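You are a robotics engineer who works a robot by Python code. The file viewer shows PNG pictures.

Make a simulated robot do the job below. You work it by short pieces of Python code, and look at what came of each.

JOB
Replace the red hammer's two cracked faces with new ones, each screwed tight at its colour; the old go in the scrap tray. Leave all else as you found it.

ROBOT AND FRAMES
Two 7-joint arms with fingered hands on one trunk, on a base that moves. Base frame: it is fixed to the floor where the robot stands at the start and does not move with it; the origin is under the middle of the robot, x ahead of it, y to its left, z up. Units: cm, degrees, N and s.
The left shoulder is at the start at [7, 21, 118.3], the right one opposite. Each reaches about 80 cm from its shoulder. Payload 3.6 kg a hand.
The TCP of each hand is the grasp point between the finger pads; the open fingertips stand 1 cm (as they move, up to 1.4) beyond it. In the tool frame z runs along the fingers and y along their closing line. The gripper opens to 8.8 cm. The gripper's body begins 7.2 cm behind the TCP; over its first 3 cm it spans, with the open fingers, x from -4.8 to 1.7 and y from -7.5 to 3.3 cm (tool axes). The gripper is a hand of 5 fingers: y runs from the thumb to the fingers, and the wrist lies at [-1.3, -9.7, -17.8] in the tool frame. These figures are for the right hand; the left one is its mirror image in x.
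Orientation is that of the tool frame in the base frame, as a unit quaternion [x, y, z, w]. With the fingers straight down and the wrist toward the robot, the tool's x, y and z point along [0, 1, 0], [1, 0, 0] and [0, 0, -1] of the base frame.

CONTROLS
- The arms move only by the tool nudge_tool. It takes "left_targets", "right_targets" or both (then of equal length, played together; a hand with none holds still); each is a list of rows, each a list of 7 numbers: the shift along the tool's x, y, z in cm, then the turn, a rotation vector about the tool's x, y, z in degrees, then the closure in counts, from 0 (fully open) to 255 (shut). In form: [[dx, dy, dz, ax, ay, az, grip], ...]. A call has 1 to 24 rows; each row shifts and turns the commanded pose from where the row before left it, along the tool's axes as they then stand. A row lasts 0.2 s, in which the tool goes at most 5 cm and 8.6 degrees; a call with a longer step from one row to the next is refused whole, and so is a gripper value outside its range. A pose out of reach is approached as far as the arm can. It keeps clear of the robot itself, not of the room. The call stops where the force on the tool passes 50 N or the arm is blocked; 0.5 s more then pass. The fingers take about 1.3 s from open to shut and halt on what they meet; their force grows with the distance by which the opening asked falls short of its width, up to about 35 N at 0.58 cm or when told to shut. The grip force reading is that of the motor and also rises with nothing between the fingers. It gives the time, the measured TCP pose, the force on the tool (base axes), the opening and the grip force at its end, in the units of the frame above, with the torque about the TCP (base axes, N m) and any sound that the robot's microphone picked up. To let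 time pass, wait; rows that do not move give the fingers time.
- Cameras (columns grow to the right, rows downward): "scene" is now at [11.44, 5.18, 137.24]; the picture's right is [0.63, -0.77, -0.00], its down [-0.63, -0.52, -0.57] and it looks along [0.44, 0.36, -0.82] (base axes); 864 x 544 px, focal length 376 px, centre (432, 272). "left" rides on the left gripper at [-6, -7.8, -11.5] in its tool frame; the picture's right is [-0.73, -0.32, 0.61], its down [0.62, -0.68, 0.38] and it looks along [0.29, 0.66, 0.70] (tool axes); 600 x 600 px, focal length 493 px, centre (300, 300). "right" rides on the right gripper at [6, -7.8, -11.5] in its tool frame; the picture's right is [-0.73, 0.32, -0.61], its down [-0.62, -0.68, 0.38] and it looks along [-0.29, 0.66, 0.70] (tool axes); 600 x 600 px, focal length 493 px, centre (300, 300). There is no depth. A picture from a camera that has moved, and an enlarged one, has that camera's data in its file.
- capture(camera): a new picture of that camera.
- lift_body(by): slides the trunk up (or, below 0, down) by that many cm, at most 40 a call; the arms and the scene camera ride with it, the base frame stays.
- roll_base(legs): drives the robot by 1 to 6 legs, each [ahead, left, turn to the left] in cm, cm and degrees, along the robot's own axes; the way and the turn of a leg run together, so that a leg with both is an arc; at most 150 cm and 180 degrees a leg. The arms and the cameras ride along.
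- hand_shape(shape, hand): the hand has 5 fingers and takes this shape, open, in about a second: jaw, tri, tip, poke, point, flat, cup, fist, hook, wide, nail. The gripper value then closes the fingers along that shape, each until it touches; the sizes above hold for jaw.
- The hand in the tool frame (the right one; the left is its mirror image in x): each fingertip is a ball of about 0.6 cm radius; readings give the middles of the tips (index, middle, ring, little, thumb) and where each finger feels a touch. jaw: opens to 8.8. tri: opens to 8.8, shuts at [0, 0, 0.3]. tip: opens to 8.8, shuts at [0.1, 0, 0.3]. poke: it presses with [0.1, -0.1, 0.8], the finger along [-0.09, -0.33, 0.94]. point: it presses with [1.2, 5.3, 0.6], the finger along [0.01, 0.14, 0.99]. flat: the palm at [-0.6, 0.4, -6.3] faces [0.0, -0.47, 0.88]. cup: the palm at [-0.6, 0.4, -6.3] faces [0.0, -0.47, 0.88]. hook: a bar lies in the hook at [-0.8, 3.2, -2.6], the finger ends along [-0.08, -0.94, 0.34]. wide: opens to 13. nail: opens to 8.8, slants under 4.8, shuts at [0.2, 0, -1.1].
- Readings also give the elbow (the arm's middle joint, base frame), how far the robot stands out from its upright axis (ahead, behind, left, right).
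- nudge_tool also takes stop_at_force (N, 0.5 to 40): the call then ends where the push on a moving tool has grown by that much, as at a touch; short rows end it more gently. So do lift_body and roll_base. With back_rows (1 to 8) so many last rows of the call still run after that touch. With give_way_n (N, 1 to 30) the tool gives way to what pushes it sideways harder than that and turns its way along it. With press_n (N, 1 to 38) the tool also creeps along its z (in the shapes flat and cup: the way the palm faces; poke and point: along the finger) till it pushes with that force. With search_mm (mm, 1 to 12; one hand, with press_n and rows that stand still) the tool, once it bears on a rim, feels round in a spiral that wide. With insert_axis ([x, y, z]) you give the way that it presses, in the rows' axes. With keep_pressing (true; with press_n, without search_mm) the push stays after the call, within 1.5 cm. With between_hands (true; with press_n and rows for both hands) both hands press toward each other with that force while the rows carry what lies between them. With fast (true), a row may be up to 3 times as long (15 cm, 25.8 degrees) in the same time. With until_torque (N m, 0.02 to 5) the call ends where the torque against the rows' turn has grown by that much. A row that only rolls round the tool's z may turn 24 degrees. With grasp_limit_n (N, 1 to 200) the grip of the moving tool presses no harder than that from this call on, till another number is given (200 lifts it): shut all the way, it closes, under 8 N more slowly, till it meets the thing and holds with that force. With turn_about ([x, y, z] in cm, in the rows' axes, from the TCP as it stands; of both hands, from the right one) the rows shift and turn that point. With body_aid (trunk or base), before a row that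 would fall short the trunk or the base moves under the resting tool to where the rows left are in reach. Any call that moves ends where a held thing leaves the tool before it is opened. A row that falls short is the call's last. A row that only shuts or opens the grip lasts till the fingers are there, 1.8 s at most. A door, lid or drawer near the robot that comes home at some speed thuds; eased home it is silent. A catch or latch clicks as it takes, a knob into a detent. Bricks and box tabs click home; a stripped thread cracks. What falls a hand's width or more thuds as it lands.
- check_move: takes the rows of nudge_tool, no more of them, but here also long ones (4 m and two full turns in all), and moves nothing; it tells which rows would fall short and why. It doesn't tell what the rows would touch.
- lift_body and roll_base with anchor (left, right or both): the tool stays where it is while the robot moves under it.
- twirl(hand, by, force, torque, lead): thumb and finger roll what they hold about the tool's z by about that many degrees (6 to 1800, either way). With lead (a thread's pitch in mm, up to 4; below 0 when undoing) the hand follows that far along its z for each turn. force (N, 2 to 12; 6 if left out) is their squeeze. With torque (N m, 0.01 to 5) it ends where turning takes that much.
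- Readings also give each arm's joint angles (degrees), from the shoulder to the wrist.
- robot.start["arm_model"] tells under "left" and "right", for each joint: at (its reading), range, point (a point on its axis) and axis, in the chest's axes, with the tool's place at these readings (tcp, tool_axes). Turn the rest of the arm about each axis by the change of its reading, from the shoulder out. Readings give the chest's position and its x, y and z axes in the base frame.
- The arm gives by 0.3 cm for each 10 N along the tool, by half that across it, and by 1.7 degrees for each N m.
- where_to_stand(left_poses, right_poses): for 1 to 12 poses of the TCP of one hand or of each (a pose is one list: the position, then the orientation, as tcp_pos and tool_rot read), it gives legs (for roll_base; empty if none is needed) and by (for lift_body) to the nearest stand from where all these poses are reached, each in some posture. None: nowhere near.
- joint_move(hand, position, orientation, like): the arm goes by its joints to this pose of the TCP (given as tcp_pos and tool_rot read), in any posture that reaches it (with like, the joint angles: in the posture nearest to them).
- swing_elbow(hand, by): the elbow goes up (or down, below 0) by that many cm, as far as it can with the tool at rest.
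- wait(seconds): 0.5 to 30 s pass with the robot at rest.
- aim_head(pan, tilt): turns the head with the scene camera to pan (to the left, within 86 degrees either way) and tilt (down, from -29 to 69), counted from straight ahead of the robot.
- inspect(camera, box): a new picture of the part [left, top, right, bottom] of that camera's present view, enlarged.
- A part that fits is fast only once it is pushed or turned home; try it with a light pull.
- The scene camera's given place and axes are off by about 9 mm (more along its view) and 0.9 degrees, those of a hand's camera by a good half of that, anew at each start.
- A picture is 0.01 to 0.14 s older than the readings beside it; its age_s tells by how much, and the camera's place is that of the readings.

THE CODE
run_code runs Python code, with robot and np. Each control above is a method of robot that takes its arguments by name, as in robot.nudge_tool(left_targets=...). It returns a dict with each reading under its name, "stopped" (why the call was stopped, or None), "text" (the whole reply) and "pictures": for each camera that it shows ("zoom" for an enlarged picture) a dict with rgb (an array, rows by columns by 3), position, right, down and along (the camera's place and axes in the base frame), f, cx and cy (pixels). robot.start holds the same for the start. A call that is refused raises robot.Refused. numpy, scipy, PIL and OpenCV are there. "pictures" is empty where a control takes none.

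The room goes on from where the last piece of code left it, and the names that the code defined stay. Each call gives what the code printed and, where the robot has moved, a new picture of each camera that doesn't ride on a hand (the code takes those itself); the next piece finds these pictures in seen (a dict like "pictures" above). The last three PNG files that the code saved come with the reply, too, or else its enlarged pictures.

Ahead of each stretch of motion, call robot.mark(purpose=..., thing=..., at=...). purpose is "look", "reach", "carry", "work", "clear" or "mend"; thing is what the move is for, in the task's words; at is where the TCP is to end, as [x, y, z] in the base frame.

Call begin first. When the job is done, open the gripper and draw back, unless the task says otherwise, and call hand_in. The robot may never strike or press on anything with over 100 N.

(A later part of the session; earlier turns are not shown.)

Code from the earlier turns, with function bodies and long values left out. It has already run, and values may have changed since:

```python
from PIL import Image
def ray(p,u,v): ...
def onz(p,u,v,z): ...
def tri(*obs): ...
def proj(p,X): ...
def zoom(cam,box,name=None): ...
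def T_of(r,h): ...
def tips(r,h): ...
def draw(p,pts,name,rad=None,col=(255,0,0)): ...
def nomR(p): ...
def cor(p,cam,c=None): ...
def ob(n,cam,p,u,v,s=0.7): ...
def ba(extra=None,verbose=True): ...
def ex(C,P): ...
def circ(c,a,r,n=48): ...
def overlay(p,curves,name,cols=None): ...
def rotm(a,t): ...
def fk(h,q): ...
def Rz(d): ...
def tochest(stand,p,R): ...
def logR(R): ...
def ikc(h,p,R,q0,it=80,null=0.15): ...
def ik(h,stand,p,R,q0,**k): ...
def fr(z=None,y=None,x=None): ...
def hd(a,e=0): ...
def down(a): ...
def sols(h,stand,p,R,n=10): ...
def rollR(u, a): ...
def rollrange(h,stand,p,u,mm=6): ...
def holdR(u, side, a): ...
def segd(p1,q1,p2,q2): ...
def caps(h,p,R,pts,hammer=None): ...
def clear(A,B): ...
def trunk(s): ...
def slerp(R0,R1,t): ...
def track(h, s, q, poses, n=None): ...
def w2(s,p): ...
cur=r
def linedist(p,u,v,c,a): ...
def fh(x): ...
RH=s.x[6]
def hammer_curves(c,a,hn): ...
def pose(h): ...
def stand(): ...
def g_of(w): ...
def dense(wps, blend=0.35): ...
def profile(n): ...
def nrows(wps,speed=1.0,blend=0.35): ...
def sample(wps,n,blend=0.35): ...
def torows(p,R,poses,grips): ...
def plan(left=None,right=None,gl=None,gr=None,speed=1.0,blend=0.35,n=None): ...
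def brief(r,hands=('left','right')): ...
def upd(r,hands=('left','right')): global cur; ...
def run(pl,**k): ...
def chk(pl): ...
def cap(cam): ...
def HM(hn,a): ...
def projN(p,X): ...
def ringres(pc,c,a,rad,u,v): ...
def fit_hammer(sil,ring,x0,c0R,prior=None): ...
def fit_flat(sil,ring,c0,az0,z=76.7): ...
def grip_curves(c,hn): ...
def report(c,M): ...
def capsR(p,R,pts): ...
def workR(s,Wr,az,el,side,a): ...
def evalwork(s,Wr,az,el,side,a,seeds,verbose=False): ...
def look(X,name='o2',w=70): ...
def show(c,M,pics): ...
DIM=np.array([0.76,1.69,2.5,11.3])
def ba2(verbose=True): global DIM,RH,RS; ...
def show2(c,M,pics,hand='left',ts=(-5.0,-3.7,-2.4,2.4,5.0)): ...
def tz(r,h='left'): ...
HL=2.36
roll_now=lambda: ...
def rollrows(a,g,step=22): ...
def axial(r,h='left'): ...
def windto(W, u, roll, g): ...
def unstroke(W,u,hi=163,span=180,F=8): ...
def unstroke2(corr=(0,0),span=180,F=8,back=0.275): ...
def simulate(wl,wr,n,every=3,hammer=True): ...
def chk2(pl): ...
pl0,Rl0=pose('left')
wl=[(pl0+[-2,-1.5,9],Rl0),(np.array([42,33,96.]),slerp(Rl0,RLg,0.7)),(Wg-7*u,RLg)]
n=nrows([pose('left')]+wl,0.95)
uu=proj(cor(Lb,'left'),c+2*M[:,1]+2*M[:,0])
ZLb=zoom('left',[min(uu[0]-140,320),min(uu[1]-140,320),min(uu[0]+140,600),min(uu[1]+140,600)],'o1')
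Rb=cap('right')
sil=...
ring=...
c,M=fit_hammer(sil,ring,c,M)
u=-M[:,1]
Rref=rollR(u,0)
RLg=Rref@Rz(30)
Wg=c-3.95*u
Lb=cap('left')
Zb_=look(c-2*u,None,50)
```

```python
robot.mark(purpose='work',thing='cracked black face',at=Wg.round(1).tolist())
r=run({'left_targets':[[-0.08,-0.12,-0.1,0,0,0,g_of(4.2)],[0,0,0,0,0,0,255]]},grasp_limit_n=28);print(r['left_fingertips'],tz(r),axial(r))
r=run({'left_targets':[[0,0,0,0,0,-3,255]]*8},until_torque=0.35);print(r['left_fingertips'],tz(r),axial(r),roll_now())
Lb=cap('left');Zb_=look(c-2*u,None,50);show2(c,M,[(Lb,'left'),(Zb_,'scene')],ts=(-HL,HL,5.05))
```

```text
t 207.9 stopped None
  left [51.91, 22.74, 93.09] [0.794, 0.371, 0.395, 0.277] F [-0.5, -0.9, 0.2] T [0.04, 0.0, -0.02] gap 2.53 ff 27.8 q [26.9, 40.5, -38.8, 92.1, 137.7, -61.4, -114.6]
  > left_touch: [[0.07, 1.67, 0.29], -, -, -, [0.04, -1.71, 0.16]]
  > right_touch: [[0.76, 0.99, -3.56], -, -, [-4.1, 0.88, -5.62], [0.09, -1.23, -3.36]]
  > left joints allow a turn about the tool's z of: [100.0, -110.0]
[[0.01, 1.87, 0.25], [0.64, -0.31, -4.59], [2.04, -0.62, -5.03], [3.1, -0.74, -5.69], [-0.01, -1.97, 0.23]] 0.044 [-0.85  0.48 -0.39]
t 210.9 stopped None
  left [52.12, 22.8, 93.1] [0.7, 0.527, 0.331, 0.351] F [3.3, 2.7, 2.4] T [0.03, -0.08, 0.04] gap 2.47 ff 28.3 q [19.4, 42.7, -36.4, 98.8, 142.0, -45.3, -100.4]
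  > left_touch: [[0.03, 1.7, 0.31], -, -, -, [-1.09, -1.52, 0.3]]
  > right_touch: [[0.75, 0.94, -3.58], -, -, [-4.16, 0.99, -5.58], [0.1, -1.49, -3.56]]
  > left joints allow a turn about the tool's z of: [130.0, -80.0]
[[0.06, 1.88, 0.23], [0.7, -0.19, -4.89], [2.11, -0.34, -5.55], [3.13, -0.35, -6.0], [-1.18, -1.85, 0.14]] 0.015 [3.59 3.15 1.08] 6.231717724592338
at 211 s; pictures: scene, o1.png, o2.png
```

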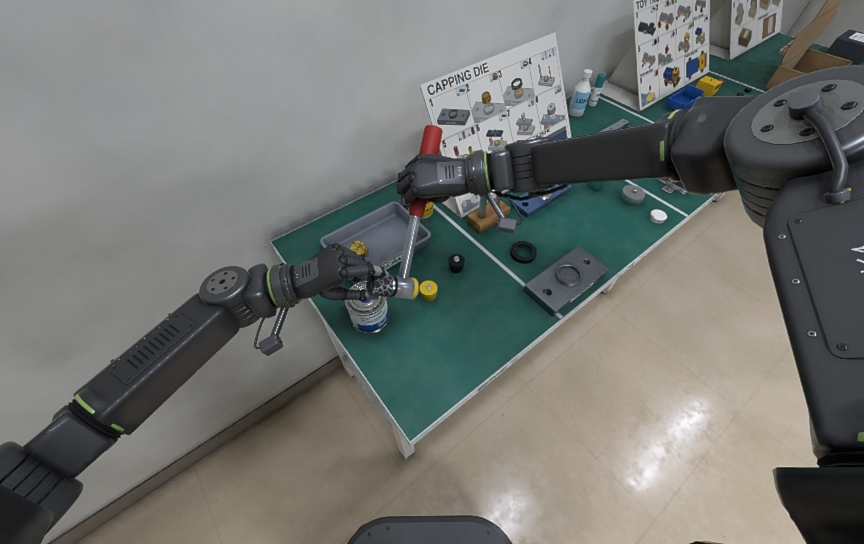

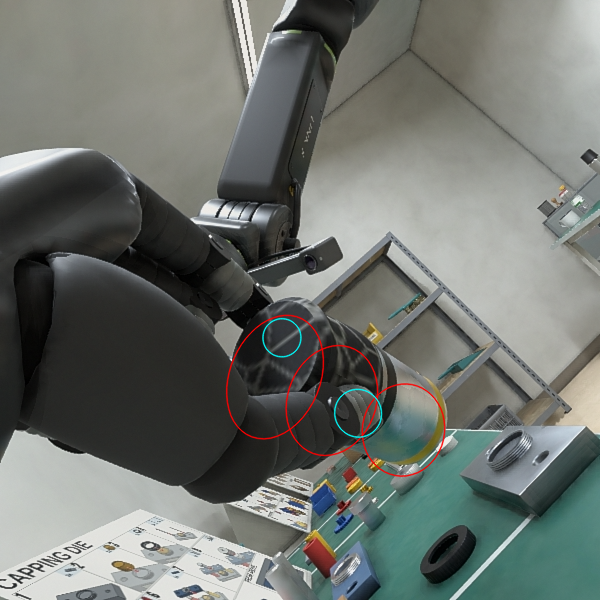

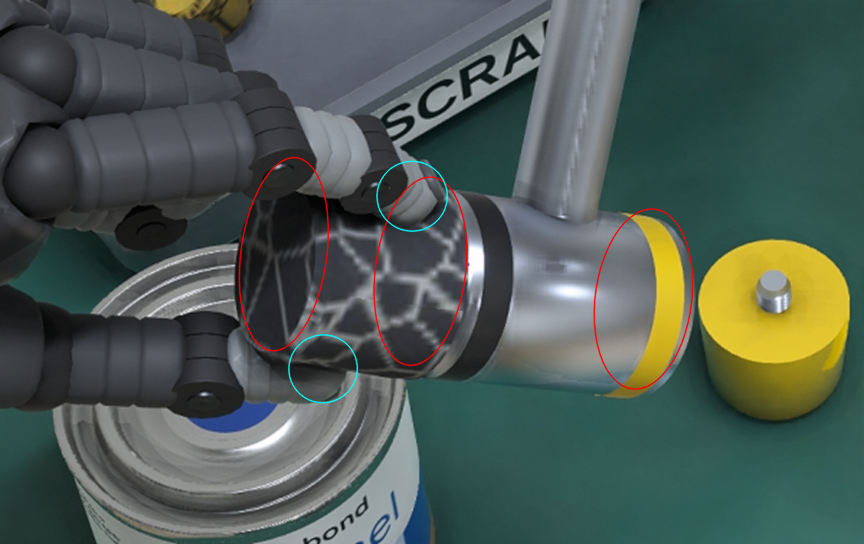

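```python
g=g_of(4.8)
r=run({'left_targets':[[0,0,0,0,0,0,g]]+rollrows(94,g)});print(roll_now(),pose('left')[1].T@(Wg-pose('left')[0]))
Lb=cap('left');ZLb=zoom('left',[200,260,480,540]);Zb_=look(c+1*M[:,0],None,55);Rb=cap('right');show2(c,M,[(ZLb,'left'),(Zb_,'scene'),(Rb,'right')],ts=(-HL,HL,5.05))
```

```text
t 214.8 stopped None
  left [51.96, 22.72, 93.1] [0.862, -0.15, 0.485, -0.001] F [0.4, 0.7, -0.3] T [0.01, -0.04, 0.01] gap 4.84 ff 0.0 q [57.2, 43.1, -66.7, 90.5, 124.9, -76.8, -158.8]
  > right_touch: [[0.79, 0.92, -3.5], -, -, [-4.07, 1.01, -5.64], [0.1, -1.38, -3.5]]
  > left joints allow a turn about the tool's z of: [30.0, -180.0]
99.9013866681492 [-0.12 -0.1  -0.04]
at 215 s; pictures: scene, o1.png, o2.png, o3.png
```

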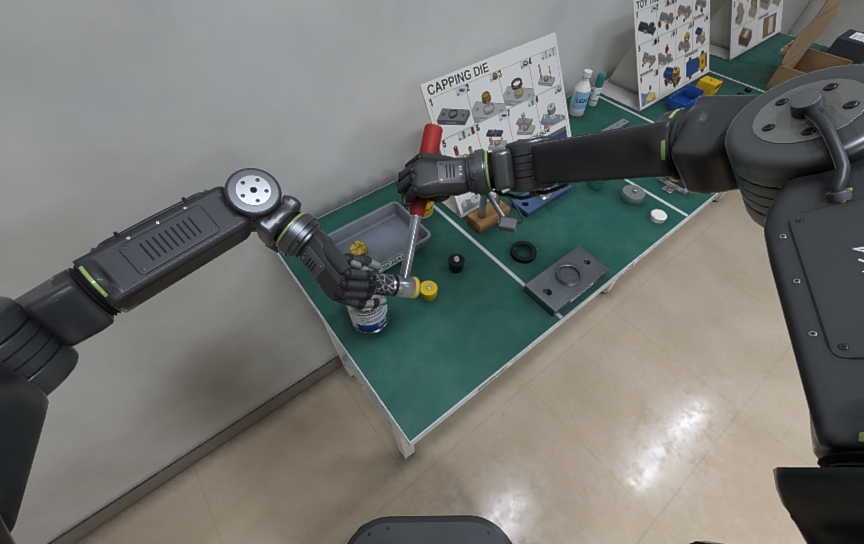

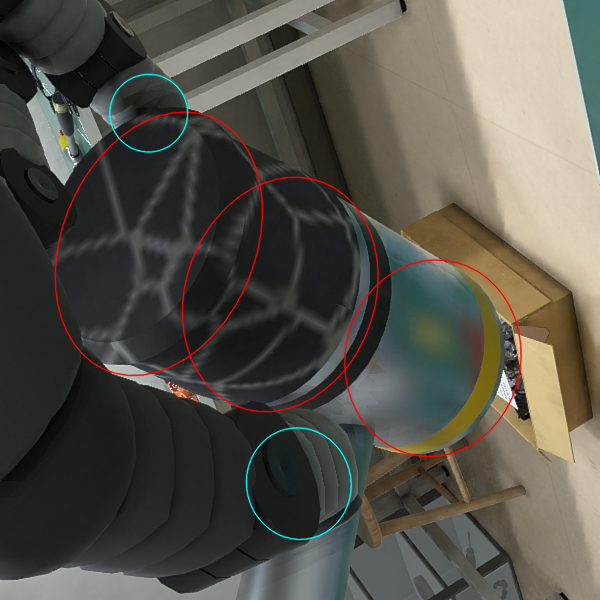

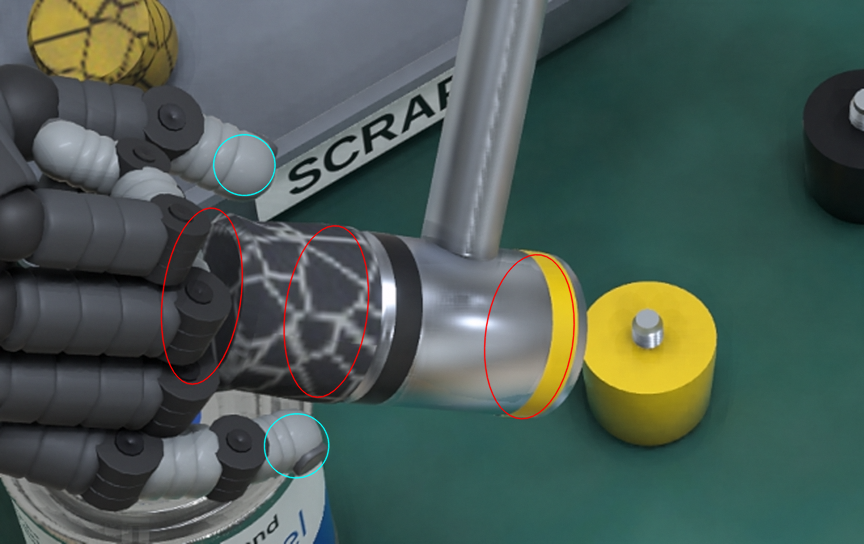

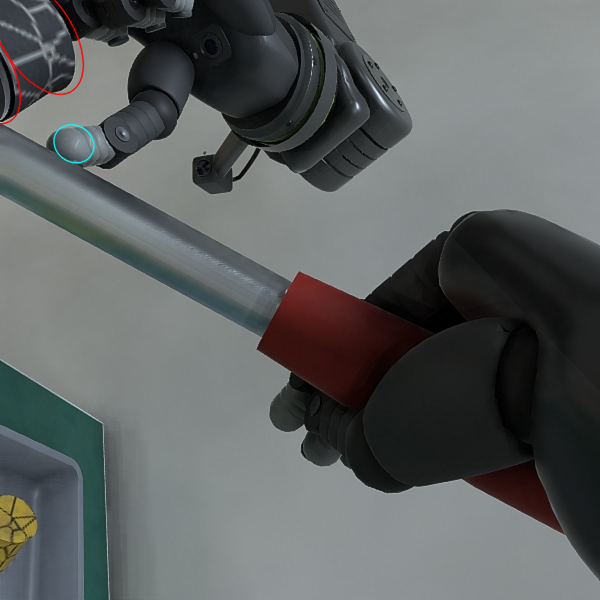

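```python
sil=[(Zb_,'scene','h',410,237),(Zb_,'scene','h',530,250),(Zb_,'scene','h',390,403),(Zb_,'scene','h',505,415),(Zb_,'scene','s',463,5),(Zb_,'scene','s',544,5),(Zb_,'scene','s',424,220),(Zb_,'scene','s',503,230),
     (Rb,'right','s',20,134),(Rb,'right','s',285,280),(Rb,'right','s',3,194),(Rb,'right','s',258,334),
     (ZLb,'left','h',370,216),(ZLb,'left','h',460,264),(ZLb,'left','h',395,452),(ZLb,'left','h',290,176)]
ring=[(Zb_,'scene','h',HL,RH,380,310),(Zb_,'scene','h',-HL+.15,RH,585,330),(Rb,'right','h',HL,RH,12,95),(Rb,'right','s',DIM[3],1.1,276,308),(ZLb,'left','h',HL,RH,360,280),(ZLb,'left','h',5.1,1.7,250,200),(ZLb,'left','h',5.1,1.7,175,112),(ZLb,'left','h',5.1,1.7,120,364),(ZLb,'left','h',-HL+.15,RH,506,350)]
c,M=fit_hammer(sil,ring,c,M);report(c,M)
u=-M[:,1];Rref=rollR(u,0);Wg=c-4.0*u
pl_,Rl=pose('left');print(Rl.T@(Wg-pl_),Rl.T@u)
```

```text
res [ 0.02  0.06 -0.09 -0.04  0.03  0.01  0.01  0.04 -0.1   0.    0.05 -0.04
 -0.    0.07 -0.01 -0.08 -0.1   0.05 -0.03  0.11 -0.09  0.03 -0.01 -0.06
 -0.05]
head [55.42 22.04 90.95] in tool [13.83  0.39  1.18] | handle [0.5  0.57 0.65] in tool [-0.94 -0.05 -0.33] | axis [-0.84  0.12  0.53] in tool [-0.05  1.    0.  ]
[0.09 0.15 0.12] [-0.01 -0.02  1.  ]
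at 215 s; pictures: none, as the robot has not moved
```

```python
def turn(span,F=8,pull=0.0,pre=None,step=16):
    rows=([pre+[g_of(4.3)]] if pre else [])+[[0,0,0,0,0,0,255]]+rollrows(span,255,step)
    if pull:rows+=[[0,0,-pull/2,0,0,0,255]]*2+[[0,0,0,0,0,0,255]]
    rows+=[[0,0,0,0,0,0,255]]*2
    r=run({'left_targets':rows},grasp_limit_n=F)
    print('   tips',r['left_fingertips'][0],r['left_fingertips'][4],'F tool',axial(r),'tz',tz(r),'roll',round(roll_now()));return r
def wind(span,d=(0,0,0)):
    g=g_of(4.8);return run({'left_targets':[[d[0],d[1],d[2],0,0,0,g]]+rollrows(span,g)})
r=turn(-175,pre=[0.1,0.15,0.1,0.8,-0.4,0])
Lb=cap('left');Zb_=look(c+1*M[:,0],None,55);show2(c,M,[(Lb,'left'),(Zb_,'scene')],ts=(-HL,HL,5.05))
```

```text
t 218.8 stopped None
  left [52.12, 22.38, 93.15] [0.186, 0.857, 0.026, 0.48] F [2.1, 1.4, 0.2] T [0.03, -0.02, 0.0] gap 2.82 ff 7.5 q [40.3, 59.0, -75.4, 127.7, 162.5, 32.8, -44.4]
  > left_mean force: [1.17, 1.09, 0.85]
  > left_touch: [[0.09, 1.62, 0.43], -, -, -, [-0.04, -1.76, 0.13]]
  > right_mean force: [-1.56, -1.02, -6.01]
  > right_touch: [[0.81, 0.96, -3.54], -, -, [-4.1, 1.05, -5.6], [0.07, -1.28, -3.47]]
  > left joints allow a turn about the tool's z of: [30.0, 0.0]
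   tips [0.06, 1.89, 0.34] [-0.03, -2.33, 0.15] F tool [-0.87  1.55  0.37] tz 0.028 roll -74
at 219 s; pictures: scene, o1.png, o2.png
```

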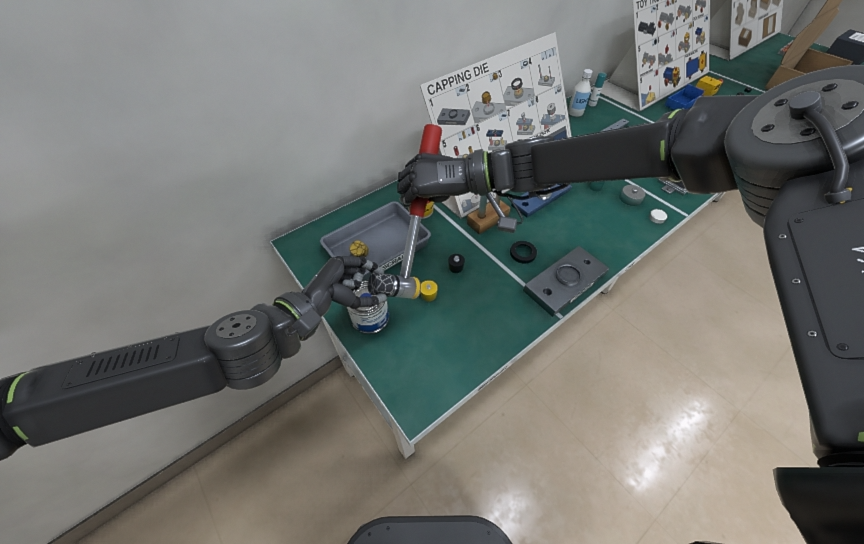

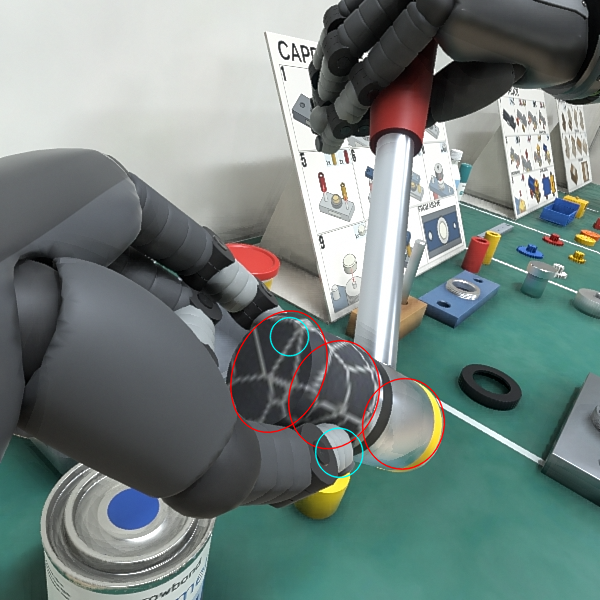

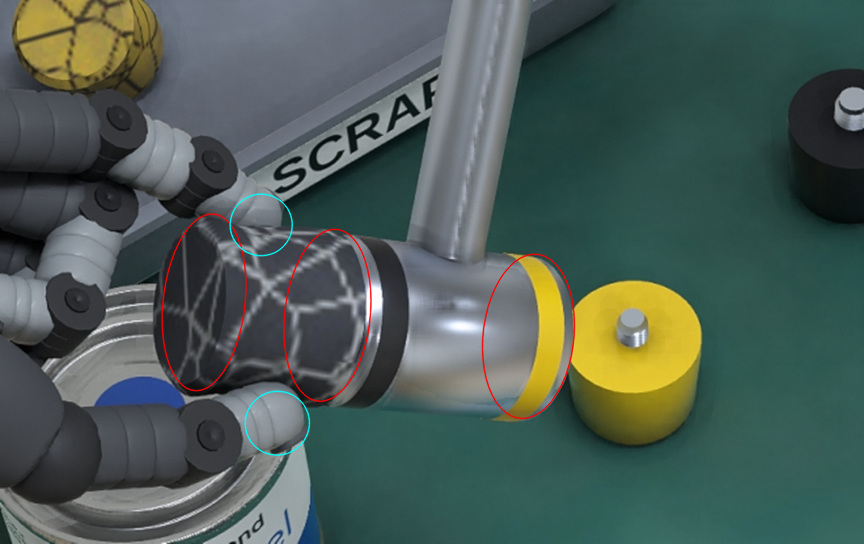

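```python
for a in(60,120,175):
    print(a,robot.check_move(left_targets=rollrows(a,120))['text'].split('\n')[0])
print(robot.check_move(left_targets=rollrows(175,120,10)[:24])['text'].split('\n')[0])
print(cur['left_elbow'])
```

```text
60 every row is in reach
120 every row is in reach
175 every row is in reach
every row is in reach
[4.75, 15.68, 105.37]
at 219 s; pictures: scene
```

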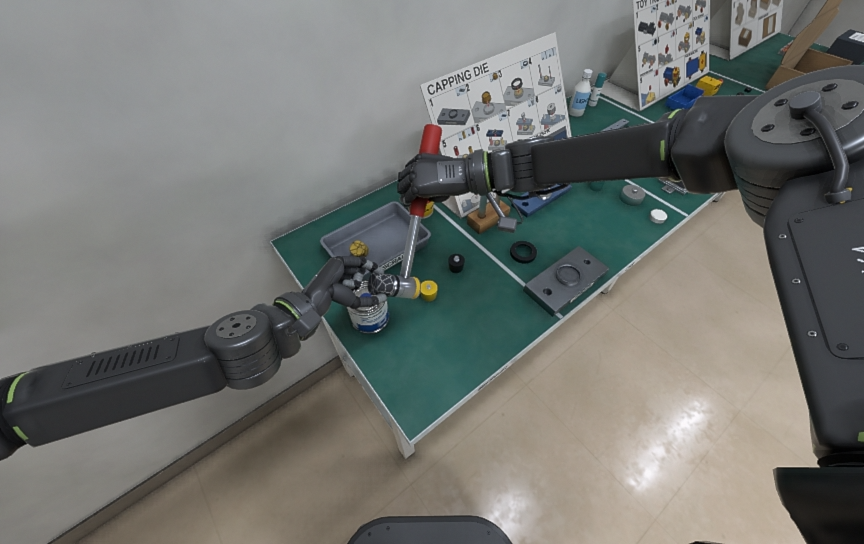

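```python
tot=45+175
for k in range(2):
    r=wind(177 if k==0 else 170,(-0.03,0.03,-0.075))
    if r['stopped']:break
    r=turn(-170);tot+=170
    if r['stopped'] or np.linalg.norm(axial(r)[:2])>3.5:break
print(tot)
Lb=cap('left');Zb_=look(c+1*M[:,0],None,55);show2(c,M,[(Lb,'left'),(Zb_,'scene')],ts=(-HL,HL,5.05))
```

```text
t 222.6 stopped None
  left [52.03, 22.62, 93.12] [0.861, -0.164, 0.481, -0.016] F [0.0, 0.3, 0.2] T [0.02, 0.0, 0.0] gap 4.92 ff 0.1 q [57.6, 43.5, -66.9, 92.1, 123.1, -76.1, -158.6]
  > right_touch: [[0.8, 1.03, -3.61], -, -, [-4.01, 1.06, -5.62], [0.11, -1.31, -3.44]]
  > left joints allow a turn about the tool's z of: [40.0, -180.0]
t 226.8 stopped None
  left [51.86, 22.51, 93.06] [0.238, 0.843, 0.056, 0.48] F [0.1, -0.5, 0.9] T [0.02, -0.01, -0.06] gap 3.06 ff 8.3 q [35.7, 59.0, -71.3, 125.5, 155.4, 26.6, -45.5]
  > left_mean force: [-0.16, -1.03, 0.32]
  > left_touch: [[0.09, 1.64, 0.24], -, -, -, [0.05, -1.69, 0.13]]
  > right_mean force: [-0.18, 0.65, -5.44]
  > right_touch: [[0.81, 1.01, -3.6], -, -, [-4.06, 0.98, -5.6], [0.09, -1.32, -3.35]]
  > left joints allow a turn about the tool's z of: [210.0, -10.0]
   tips [0.0, 1.98, 0.3] [-0.01, -2.11, 0.22] F tool [-0.65 -0.86 -0.17] tz 0.05 roll -67
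t 230.6 stopped None
  left [51.98, 22.61, 93.28] [0.861, -0.163, 0.481, -0.014] F [-0.3, -0.6, -1.3] T [-0.01, -0.04, 0.04] gap 4.73 ff 0.1 q [58.2, 43.7, -67.6, 92.2, 123.8, -75.8, -158.8]
  > right_touch: [[0.81, 0.98, -3.69], -, -, [-4.07, 1.05, -5.65], [0.14, -1.29, -3.4]]
  > left joints allow a turn about the tool's z of: [40.0, -180.0]
t 235.4 stopped None
  left [51.91, 22.5, 93.14] [0.236, 0.844, 0.055, 0.479] F [-1.6, -2.3, -1.2] T [0.02, 0.02, -0.04] gap 3.0 ff 8.4 q [34.9, 59.0, -70.0, 126.0, 157.1, 26.8, -47.2]
  > left_mean force: [-0.99, -2.19, 0.1]
  > left_touch: [[0.02, 1.86, 0.33], -, -, -, [0.13, -1.56, 0.22]]
  > right_mean force: [1.46, 2.59, -4.39]
  > right_touch: [[0.8, 1.0, -3.62], -, -, [-4.06, 0.97, -5.61], [0.13, -1.3, -3.55]]
  > left joints allow a turn about the tool's z of: [210.0, -10.0]
   tips [0.01, 2.19, 0.26] [0.1, -2.03, 0.27] F tool [-0.64 -2.24 -0.59] tz 0.035 roll -67
560
at 235 s; pictures: scene, o1.png, o2.png
```

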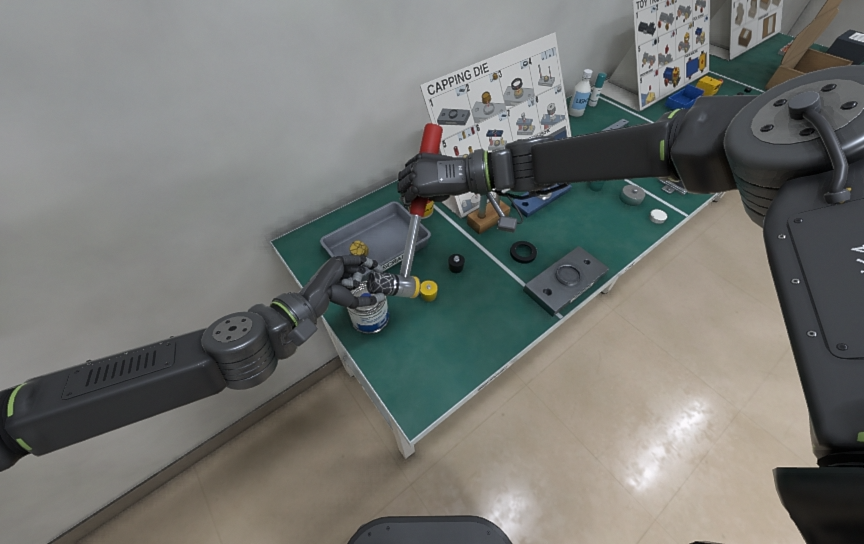

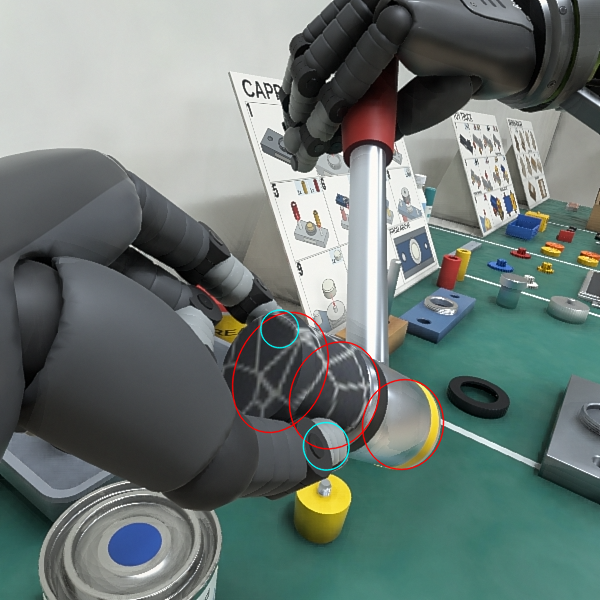

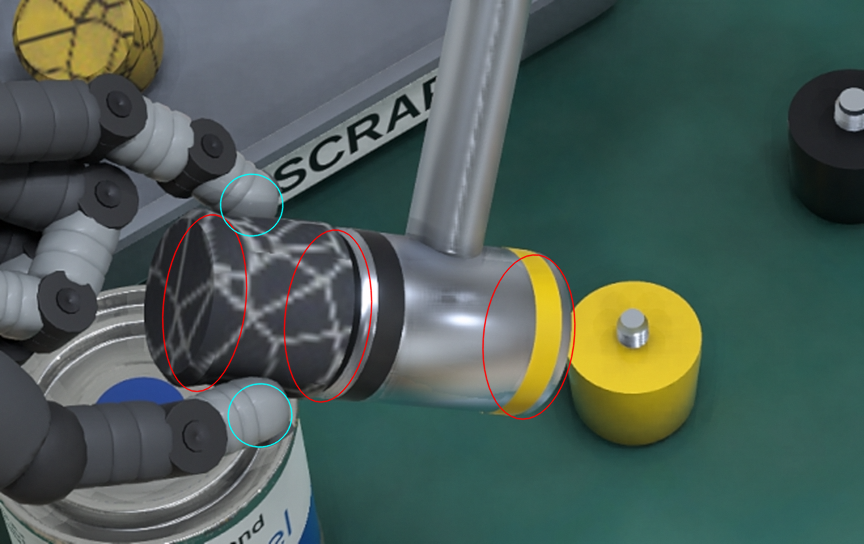

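```python
for k in range(3):
    F=axial(r);d=np.clip(0.04*F[:2],-0.15,0.15)
    r=wind(170,(float(d[0]),float(d[1]),-0.075))
    if r['stopped']:break
    r=turn(-170,pull=0.3 if k==2 else 0);tot+=170
    if r['stopped'] or np.linalg.norm(axial(r)[:2])>4.5:break
print(tot)
Lb=cap('left');Zb_=look(c+1*M[:,0],None,55);show2(c,M,[(Lb,'left'),(Zb_,'scene')],ts=(-HL,HL,5.05))
```

```text
t 238.2 stopped None
  left [51.92, 22.54, 93.16] [0.862, -0.162, 0.479, -0.016] F [-0.5, 0.2, 1.3] T [0.02, 0.01, 0.02] gap 4.72 ff 0.0 q [58.2, 44.0, -67.8, 92.8, 123.6, -75.5, -158.2]
  > right_touch: [[0.8, 1.0, -3.72], -, -, [-4.17, 0.95, -5.6], [0.08, -1.29, -3.55]]
  > left joints allow a turn about the tool's z of: [40.0, -180.0]
t 242.8 stopped None
  left [51.79, 22.42, 93.14] [0.239, 0.843, 0.057, 0.479] F [-0.9, -1.9, 0.0] T [0.03, -0.01, -0.02] gap 3.05 ff 3.3 q [35.5, 59.2, -70.9, 125.9, 156.0, 26.7, -46.1]
  > left_mean force: [-0.78, -1.62, 0.27]
  > left_touch: [[0.02, 1.88, 0.38], -, -, -, [-0.01, -1.66, 0.2]]
  > right_mean force: [0.64, 2.04, -4.98]
  > right_touch: [[0.79, 1.04, -3.65], -, -, [-4.12, 1.0, -5.57], [0.07, -1.31, -3.53]]
  > left joints allow a turn about the tool's z of: [210.0, -10.0]
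   tips [-0.05, 2.22, 0.33] [-0.05, -2.0, 0.17] F tool [-0.62 -1.61 -0.58] tz 0.037 roll -67
t 245.5 stopped None
  left [51.82, 22.48, 93.3] [0.861, -0.161, 0.481, -0.016] F [0.2, -0.7, -0.9] T [0.01, 0.02, -0.02] gap 4.85 ff 0.1 q [58.3, 44.3, -68.0, 93.0, 124.0, -75.2, -158.4]
  > right_touch: [[0.73, 1.03, -3.74], -, -, [-4.12, 0.92, -5.61], [0.17, -1.36, -3.54]]
  > left joints allow a turn about the tool's z of: [40.0, -180.0]
t 249.7 stopped None
  left [51.89, 22.46, 93.35] [0.237, 0.844, 0.056, 0.477] F [0.2, -1.2, 2.4] T [0.01, -0.05, 0.01] gap 2.83 ff 8.5 q [35.8, 59.4, -71.3, 126.3, 155.9, 27.3, -45.9]
  > left_mean force: [1.13, 0.27, 1.11]
  > left_touch: [[-0.01, 1.65, 0.34], -, -, -, [0.02, -1.81, 0.35]]
  > right_mean force: [-0.85, 0.3, -6.38]
  > right_touch: [[0.8, 0.99, -3.62], -, -, [-4.1, 0.92, -5.63], [0.07, -1.28, -3.49]]
  > left joints allow a turn about the tool's z of: [210.0, -10.0]
   tips [0.0, 2.03, 0.23] [-0.02, -2.11, 0.14] F tool [-1.23  0.99  0.31] tz 0.01 roll -67
t 252.5 stopped None
  left [51.81, 22.53, 93.53] [0.862, -0.163, 0.48, -0.016] F [-0.2, 0.1, 0.4] T [-0.03, -0.01, -0.01] gap 4.95 ff 0.0 q [58.9, 44.4, -68.6, 93.0, 124.1, -75.2, -158.5]
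  > right_touch: [[0.79, 1.05, -3.63], -, -, [-4.07, 1.02, -5.61], [0.08, -1.34, -3.47]]
  > left joints allow a turn about the tool's z of: [40.0, -180.0]
t 257.7 stopped None
  left [51.46, 22.43, 93.46] [0.237, 0.844, 0.058, 0.477] F [-1.4, -2.4, -0.4] T [-0.02, -0.03, -0.04] gap 2.75 ff 7.5 q [36.7, 60.3, -71.9, 127.0, 156.2, 27.4, -45.4]
  > left_mean force: [-0.73, -2.48, 0.16]
  > left_touch: [[0.05, 1.81, 0.24], -, -, -, [-0.09, -1.63, 0.26]]
  > right_mean force: [1.06, 2.25, -3.9]
  > right_touch: [[0.82, 1.0, -3.63], -, -, [-4.11, 0.96, -5.62], [0.08, -1.37, -3.56]]
  > left joints allow a turn about the tool's z of: [20.0, -10.0]
   tips [0.05, 2.1, 0.39] [-0.1, -2.1, 0.35] F tool [-0.94 -2.38 -0.38] tz 0.009 roll -67
1070
at 258 s; pictures: scene, o1.png, o2.png
```

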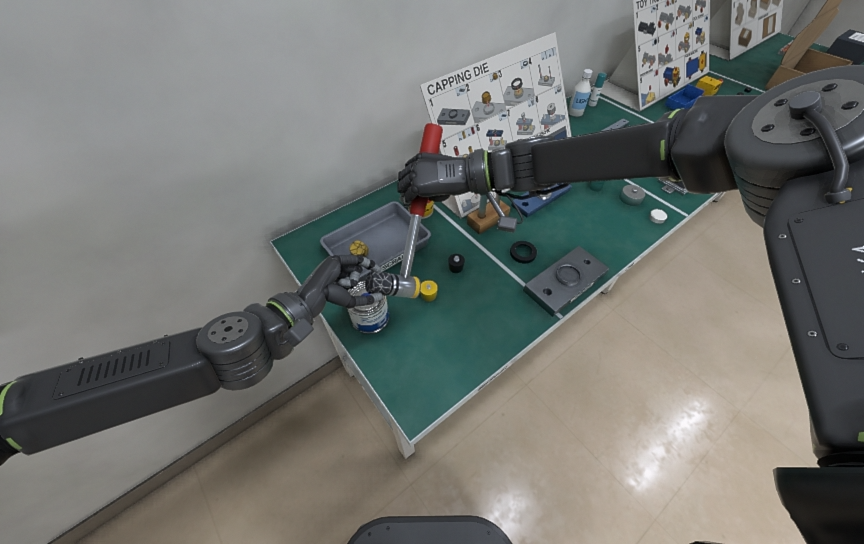

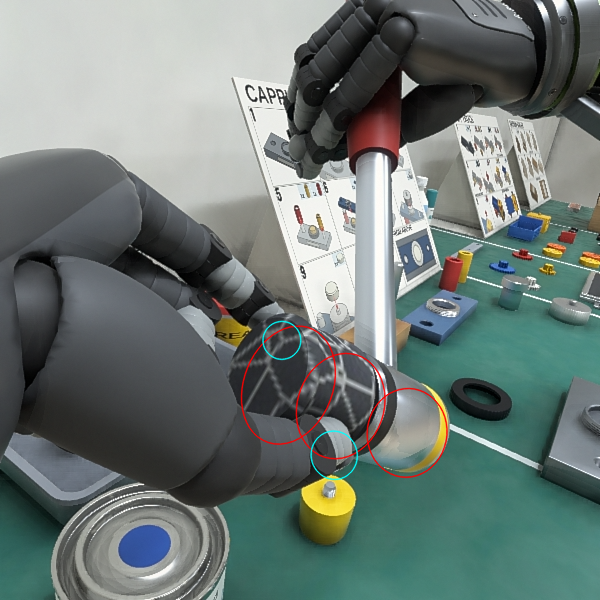

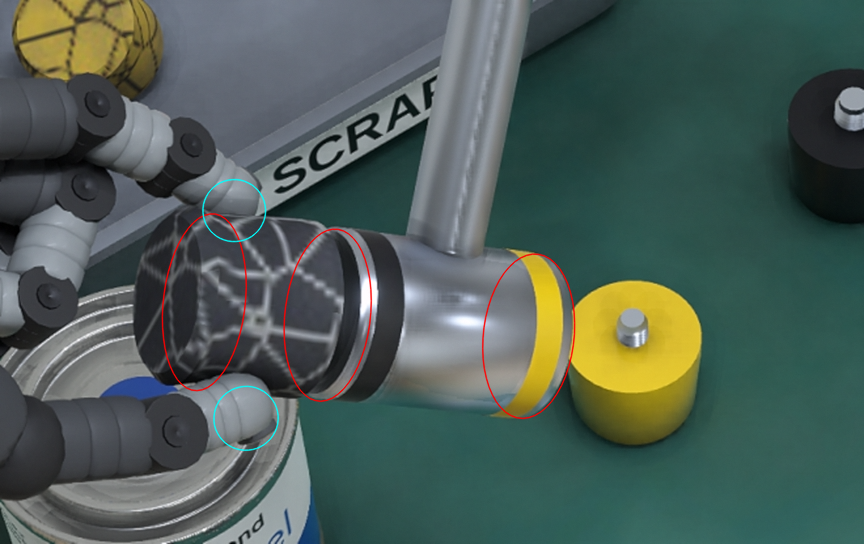

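```python
pA=pose('left')[0]
r=run({'left_targets':[[0,0,-0.15,0,0,0,255]]*3+[[0,0,0,0,0,0,255]]*3},stop_at_force=2);print(axial(r),pose('left')[1].T@(pose('left')[0]-pA))
Zb_=look(c+1*M[:,0],None,55);show2(c,M,[(Zb_,'scene')],ts=(-HL,HL,5.05))
```

```text
t 259.1 stopped None
  left [51.31, 22.62, 93.72] [0.238, 0.844, 0.057, 0.477] F [0.4, -2.0, -1.2] T [0.0, 0.04, -0.12] gap 2.75 ff 7.8 q [36.9, 61.0, -71.8, 127.3, 156.4, 26.9, -45.2]
  > left_mean force: [1.27, -1.23, -0.94]
  > left_touch: [[0.03, 1.89, 0.37], -, -, -, [-0.04, -1.6, 0.36]]
  > right_mean force: [-1.26, 1.27, -3.5]
  > right_touch: [[0.83, 0.95, -3.62], -, -, [-4.12, 0.84, -5.65], [0.16, -1.25, -3.51]]
  > left joints allow a turn about the tool's z of: [20.0, -10.0]
[-0.38 -0.95  1.72] [-0.05  0.2  -0.29]
at 259 s; pictures: scene, o1.png
```

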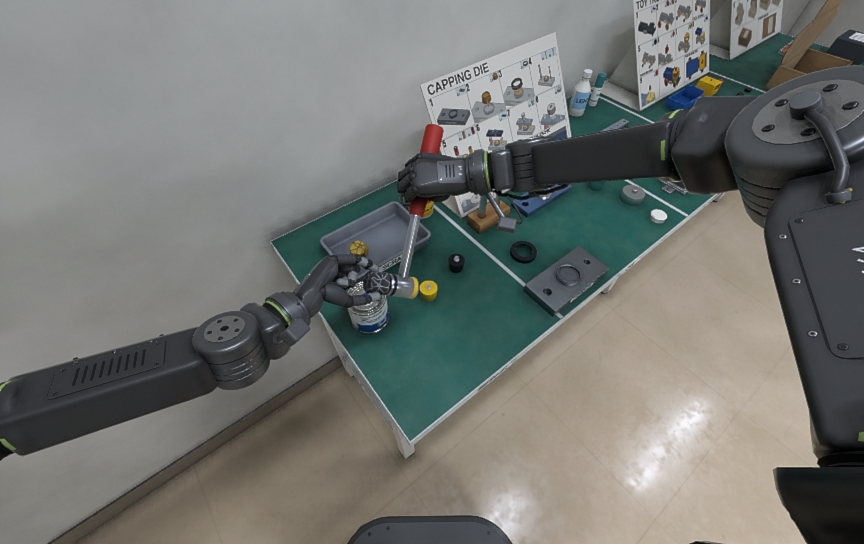

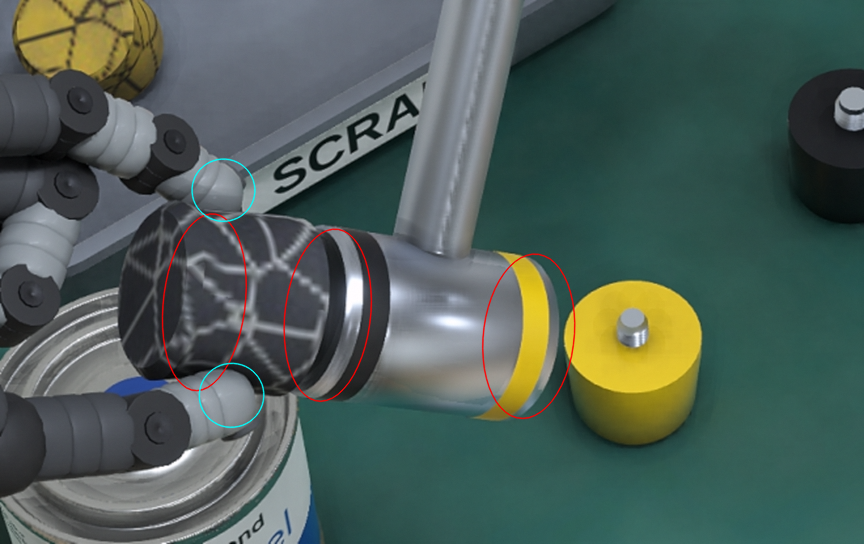

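```python
for k in range(2):
    F=axial(r);d=np.clip(0.04*F[:2],-0.15,0.15)
    r=wind(170,(float(d[0]),float(d[1]),0.4))
    if r['stopped']:break
    r=turn(-170,pull=0.55);tot+=170
    if r['stopped'] or axial(r)[2]<1.0:break
print(tot)
Lb=cap('left');Zb_=look(c+1*M[:,0],None,55);show2(c,M,[(Lb,'left'),(Zb_,'scene')],ts=(-HL,HL,5.05))
```

```text
t 261.9 stopped None
  left [51.47, 22.43, 93.62] [0.861, -0.163, 0.482, -0.014] F [0.2, 0.2, 0.2] T [0.0, 0.01, 0.04] gap 4.93 ff 0.0 q [57.5, 44.6, -66.7, 93.4, 123.6, -76.1, -158.3]
  > right_touch: [[0.76, 1.07, -3.6], -, -, [-4.07, 0.91, -5.62], [0.04, -1.28, -3.68]]
  > left joints allow a turn about the tool's z of: [40.0, -180.0]
t 267.3 stopped None
  left [51.01, 22.53, 93.92] [0.239, 0.843, 0.058, 0.478] F [2.3, 0.6, -0.6] T [0.0, 0.0, 0.04] gap 2.96 ff 4.1 q [36.2, 61.5, -71.0, 127.6, 156.2, 26.6, -45.2]
  > left_mean force: [1.92, -0.5, -0.39]
  > left_touch: [[0.0, 1.66, 0.39], -, -, -, [0.01, -1.71, 0.25]]
  > right_mean force: [-2.08, 0.57, -4.04]
  > right_touch: [[0.79, 0.95, -3.74], -, -, [-4.11, 1.0, -5.59], [0.18, -1.37, -3.6]]
  > left joints allow a turn about the tool's z of: [20.0, -10.0]
   tips [0.06, 2.1, 0.42] [0.05, -2.1, 0.16] F tool [-0.75  0.1   1.88] tz -0.021 roll -67
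t 270.2 stopped None
  left [51.48, 22.35, 93.73] [0.861, -0.164, 0.481, -0.014] F [0.6, 0.4, 0.0] T [-0.03, 0.0, -0.01] gap 4.98 ff 0.0 q [58.4, 45.0, -67.9, 93.4, 124.5, -75.8, -158.7]
  > right_touch: [[0.76, 0.98, -3.65], -, -, [-4.08, 0.94, -5.6], [0.14, -1.28, -3.68]]
  > left joints allow a turn about the tool's z of: [40.0, -180.0]
t 275.2 stopped None
  left [50.9, 22.52, 93.84] [0.237, 0.844, 0.055, 0.478] F [4.1, 0.4, 0.6] T [-0.01, -0.02, -0.04] gap 2.83 ff 7.7 q [37.3, 61.8, -72.1, 127.7, 156.0, 26.8, -44.3]
  > left_mean force: [3.97, 0.64, 0.92]
  > left_touch: [[-0.03, 1.72, 0.37], -, -, -, [0.0, -1.67, 0.25]]
  > right_mean force: [-3.96, -0.56, -5.35]
  > right_touch: [[0.77, 1.01, -3.7], -, -, [-4.02, 0.88, -5.59], [0.07, -1.27, -3.64]]
  > left joints allow a turn about the tool's z of: [210.0, -10.0]
   tips [0.01, 2.06, 0.36] [-0.02, -2.23, 0.18] F tool [-2.14  2.24  2.73] tz 0.016 roll -67
1410
at 275 s; pictures: scene, o1.png, o2.png
```

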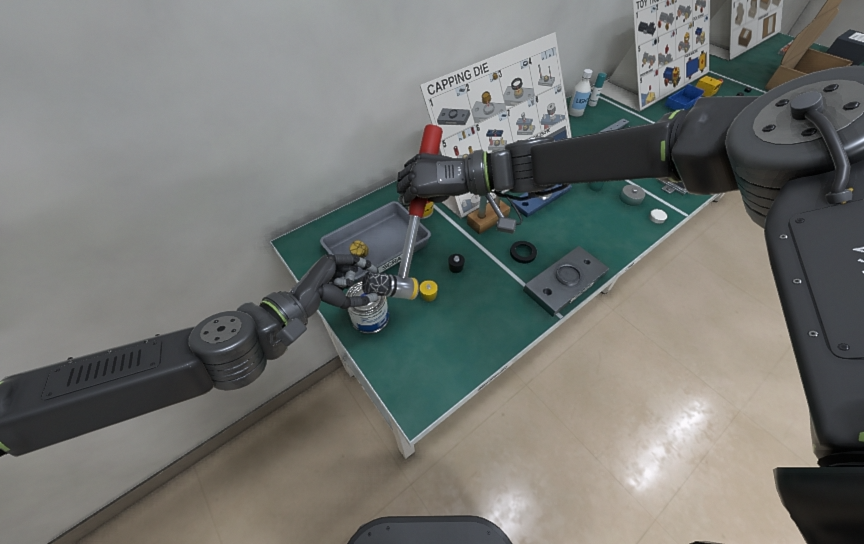

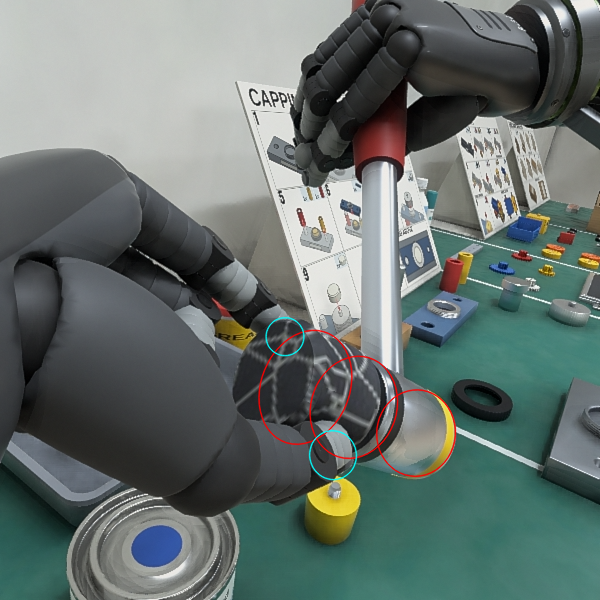

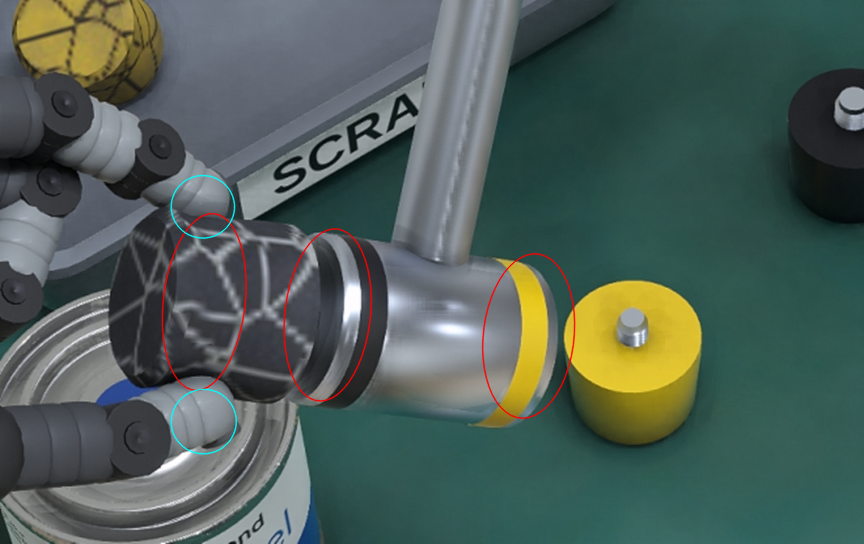

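```python
r=run({'left_targets':[[-0.17,0.13,0,0,0,0,255]]+[[0,0,0,0,0,0,255]]*3});print(axial(r))
Zb_=look(c+1*M[:,0],None,55);show2(c,M,[(Zb_,'scene')],ts=(-HL,HL,5.05))
```

```text
t 276.1 stopped None
  left [50.94, 22.53, 94.06] [0.238, 0.844, 0.057, 0.477] F [2.7, -0.1, -0.9] T [0.01, -0.01, -0.02] gap 2.82 ff 8.0 q [37.6, 61.7, -72.3, 127.8, 156.5, 27.0, -44.7]
  > left_mean force: [2.56, -0.2, -0.18]
  > left_touch: [[0.07, 1.73, 0.39], -, -, -, [0.04, -1.87, 0.23]]
  > right_mean force: [-2.22, 0.01, -4.15]
  > right_touch: [[0.78, 0.98, -3.68], -, -, [-4.09, 0.94, -5.63], [0.13, -1.31, -3.65]]
  > left joints allow a turn about the tool's z of: [210.0, -10.0]
[-1.06  0.66  2.25]
at 276 s; pictures: scene, o1.png
```

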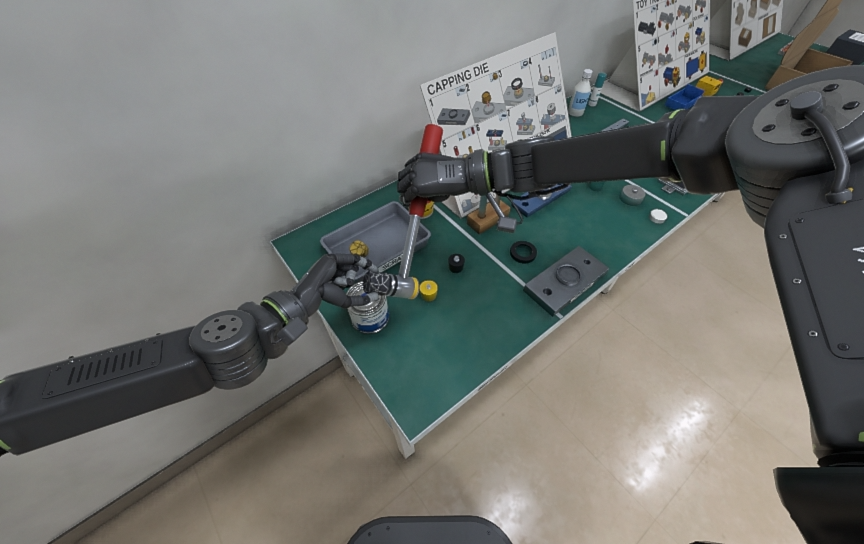

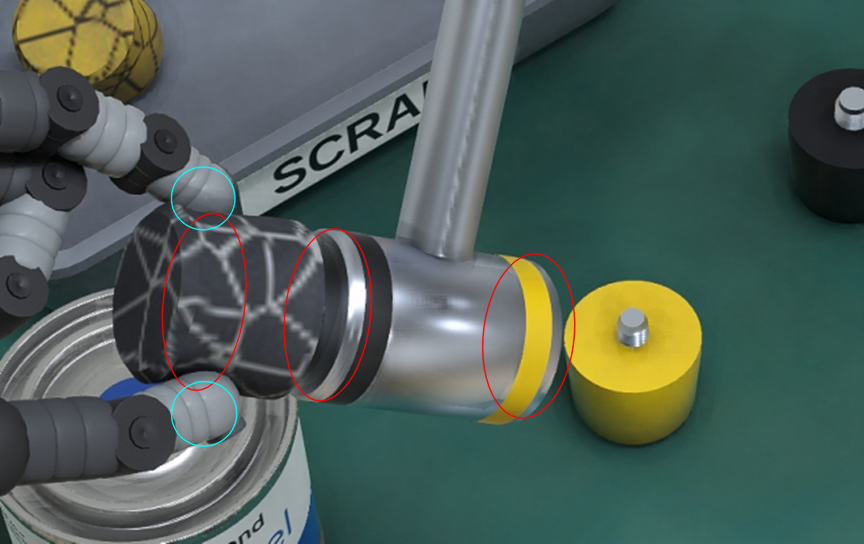

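```python
r=wind(170,(0,0,0.42))
r=turn(-170,pull=0.55);tot+=170
Lb=cap('left');Zb_=look(c+1*M[:,0],None,55);show2(c,M,[(Lb,'left'),(Zb_,'scene')],ts=(-HL,HL,5.05))
```

```text
t 279.0 stopped None
  left [51.26, 22.55, 93.92] [0.862, -0.164, 0.48, -0.014] F [-0.3, 0.6, -0.4] T [0.02, 0.04, -0.05] gap 4.92 ff 0.0 q [58.4, 45.0, -67.1, 93.8, 124.2, -76.2, -157.9]
  > right_touch: [[0.83, 0.98, -3.69], -, -, [-4.17, 0.99, -5.57], [0.1, -1.26, -3.57]]
  > left joints allow a turn about the tool's z of: [40.0, -180.0]
t 284.1 stopped None
  left [50.73, 22.63, 94.15] [0.236, 0.844, 0.054, 0.479] F [-1.8, -2.8, -1.8] T [-0.02, 0.02, -0.04] gap 2.69 ff 7.8 q [38.6, 62.3, -73.2, 127.9, 155.9, 26.7, -43.2]
  > left_mean force: [-1.61, -2.8, -2.01]
  > left_touch: [[-0.01, 1.8, 0.43], -, -, -, [-0.07, -1.62, 0.23]]
  > right_mean force: [1.58, 2.42, -2.3]
  > right_touch: [[0.81, 0.98, -3.68], -, -, [-4.09, 0.94, -5.59], [0.0, -1.3, -3.53]]
  > left joints allow a turn about the tool's z of: [20.0, -10.0]
   tips [-0.02, 2.08, 0.41] [0.02, -1.99, 0.27] F tool [ 1.01 -3.67  0.11] tz 0.002 roll -67
at 284 s; pictures: scene, o1.png, o2.png
```

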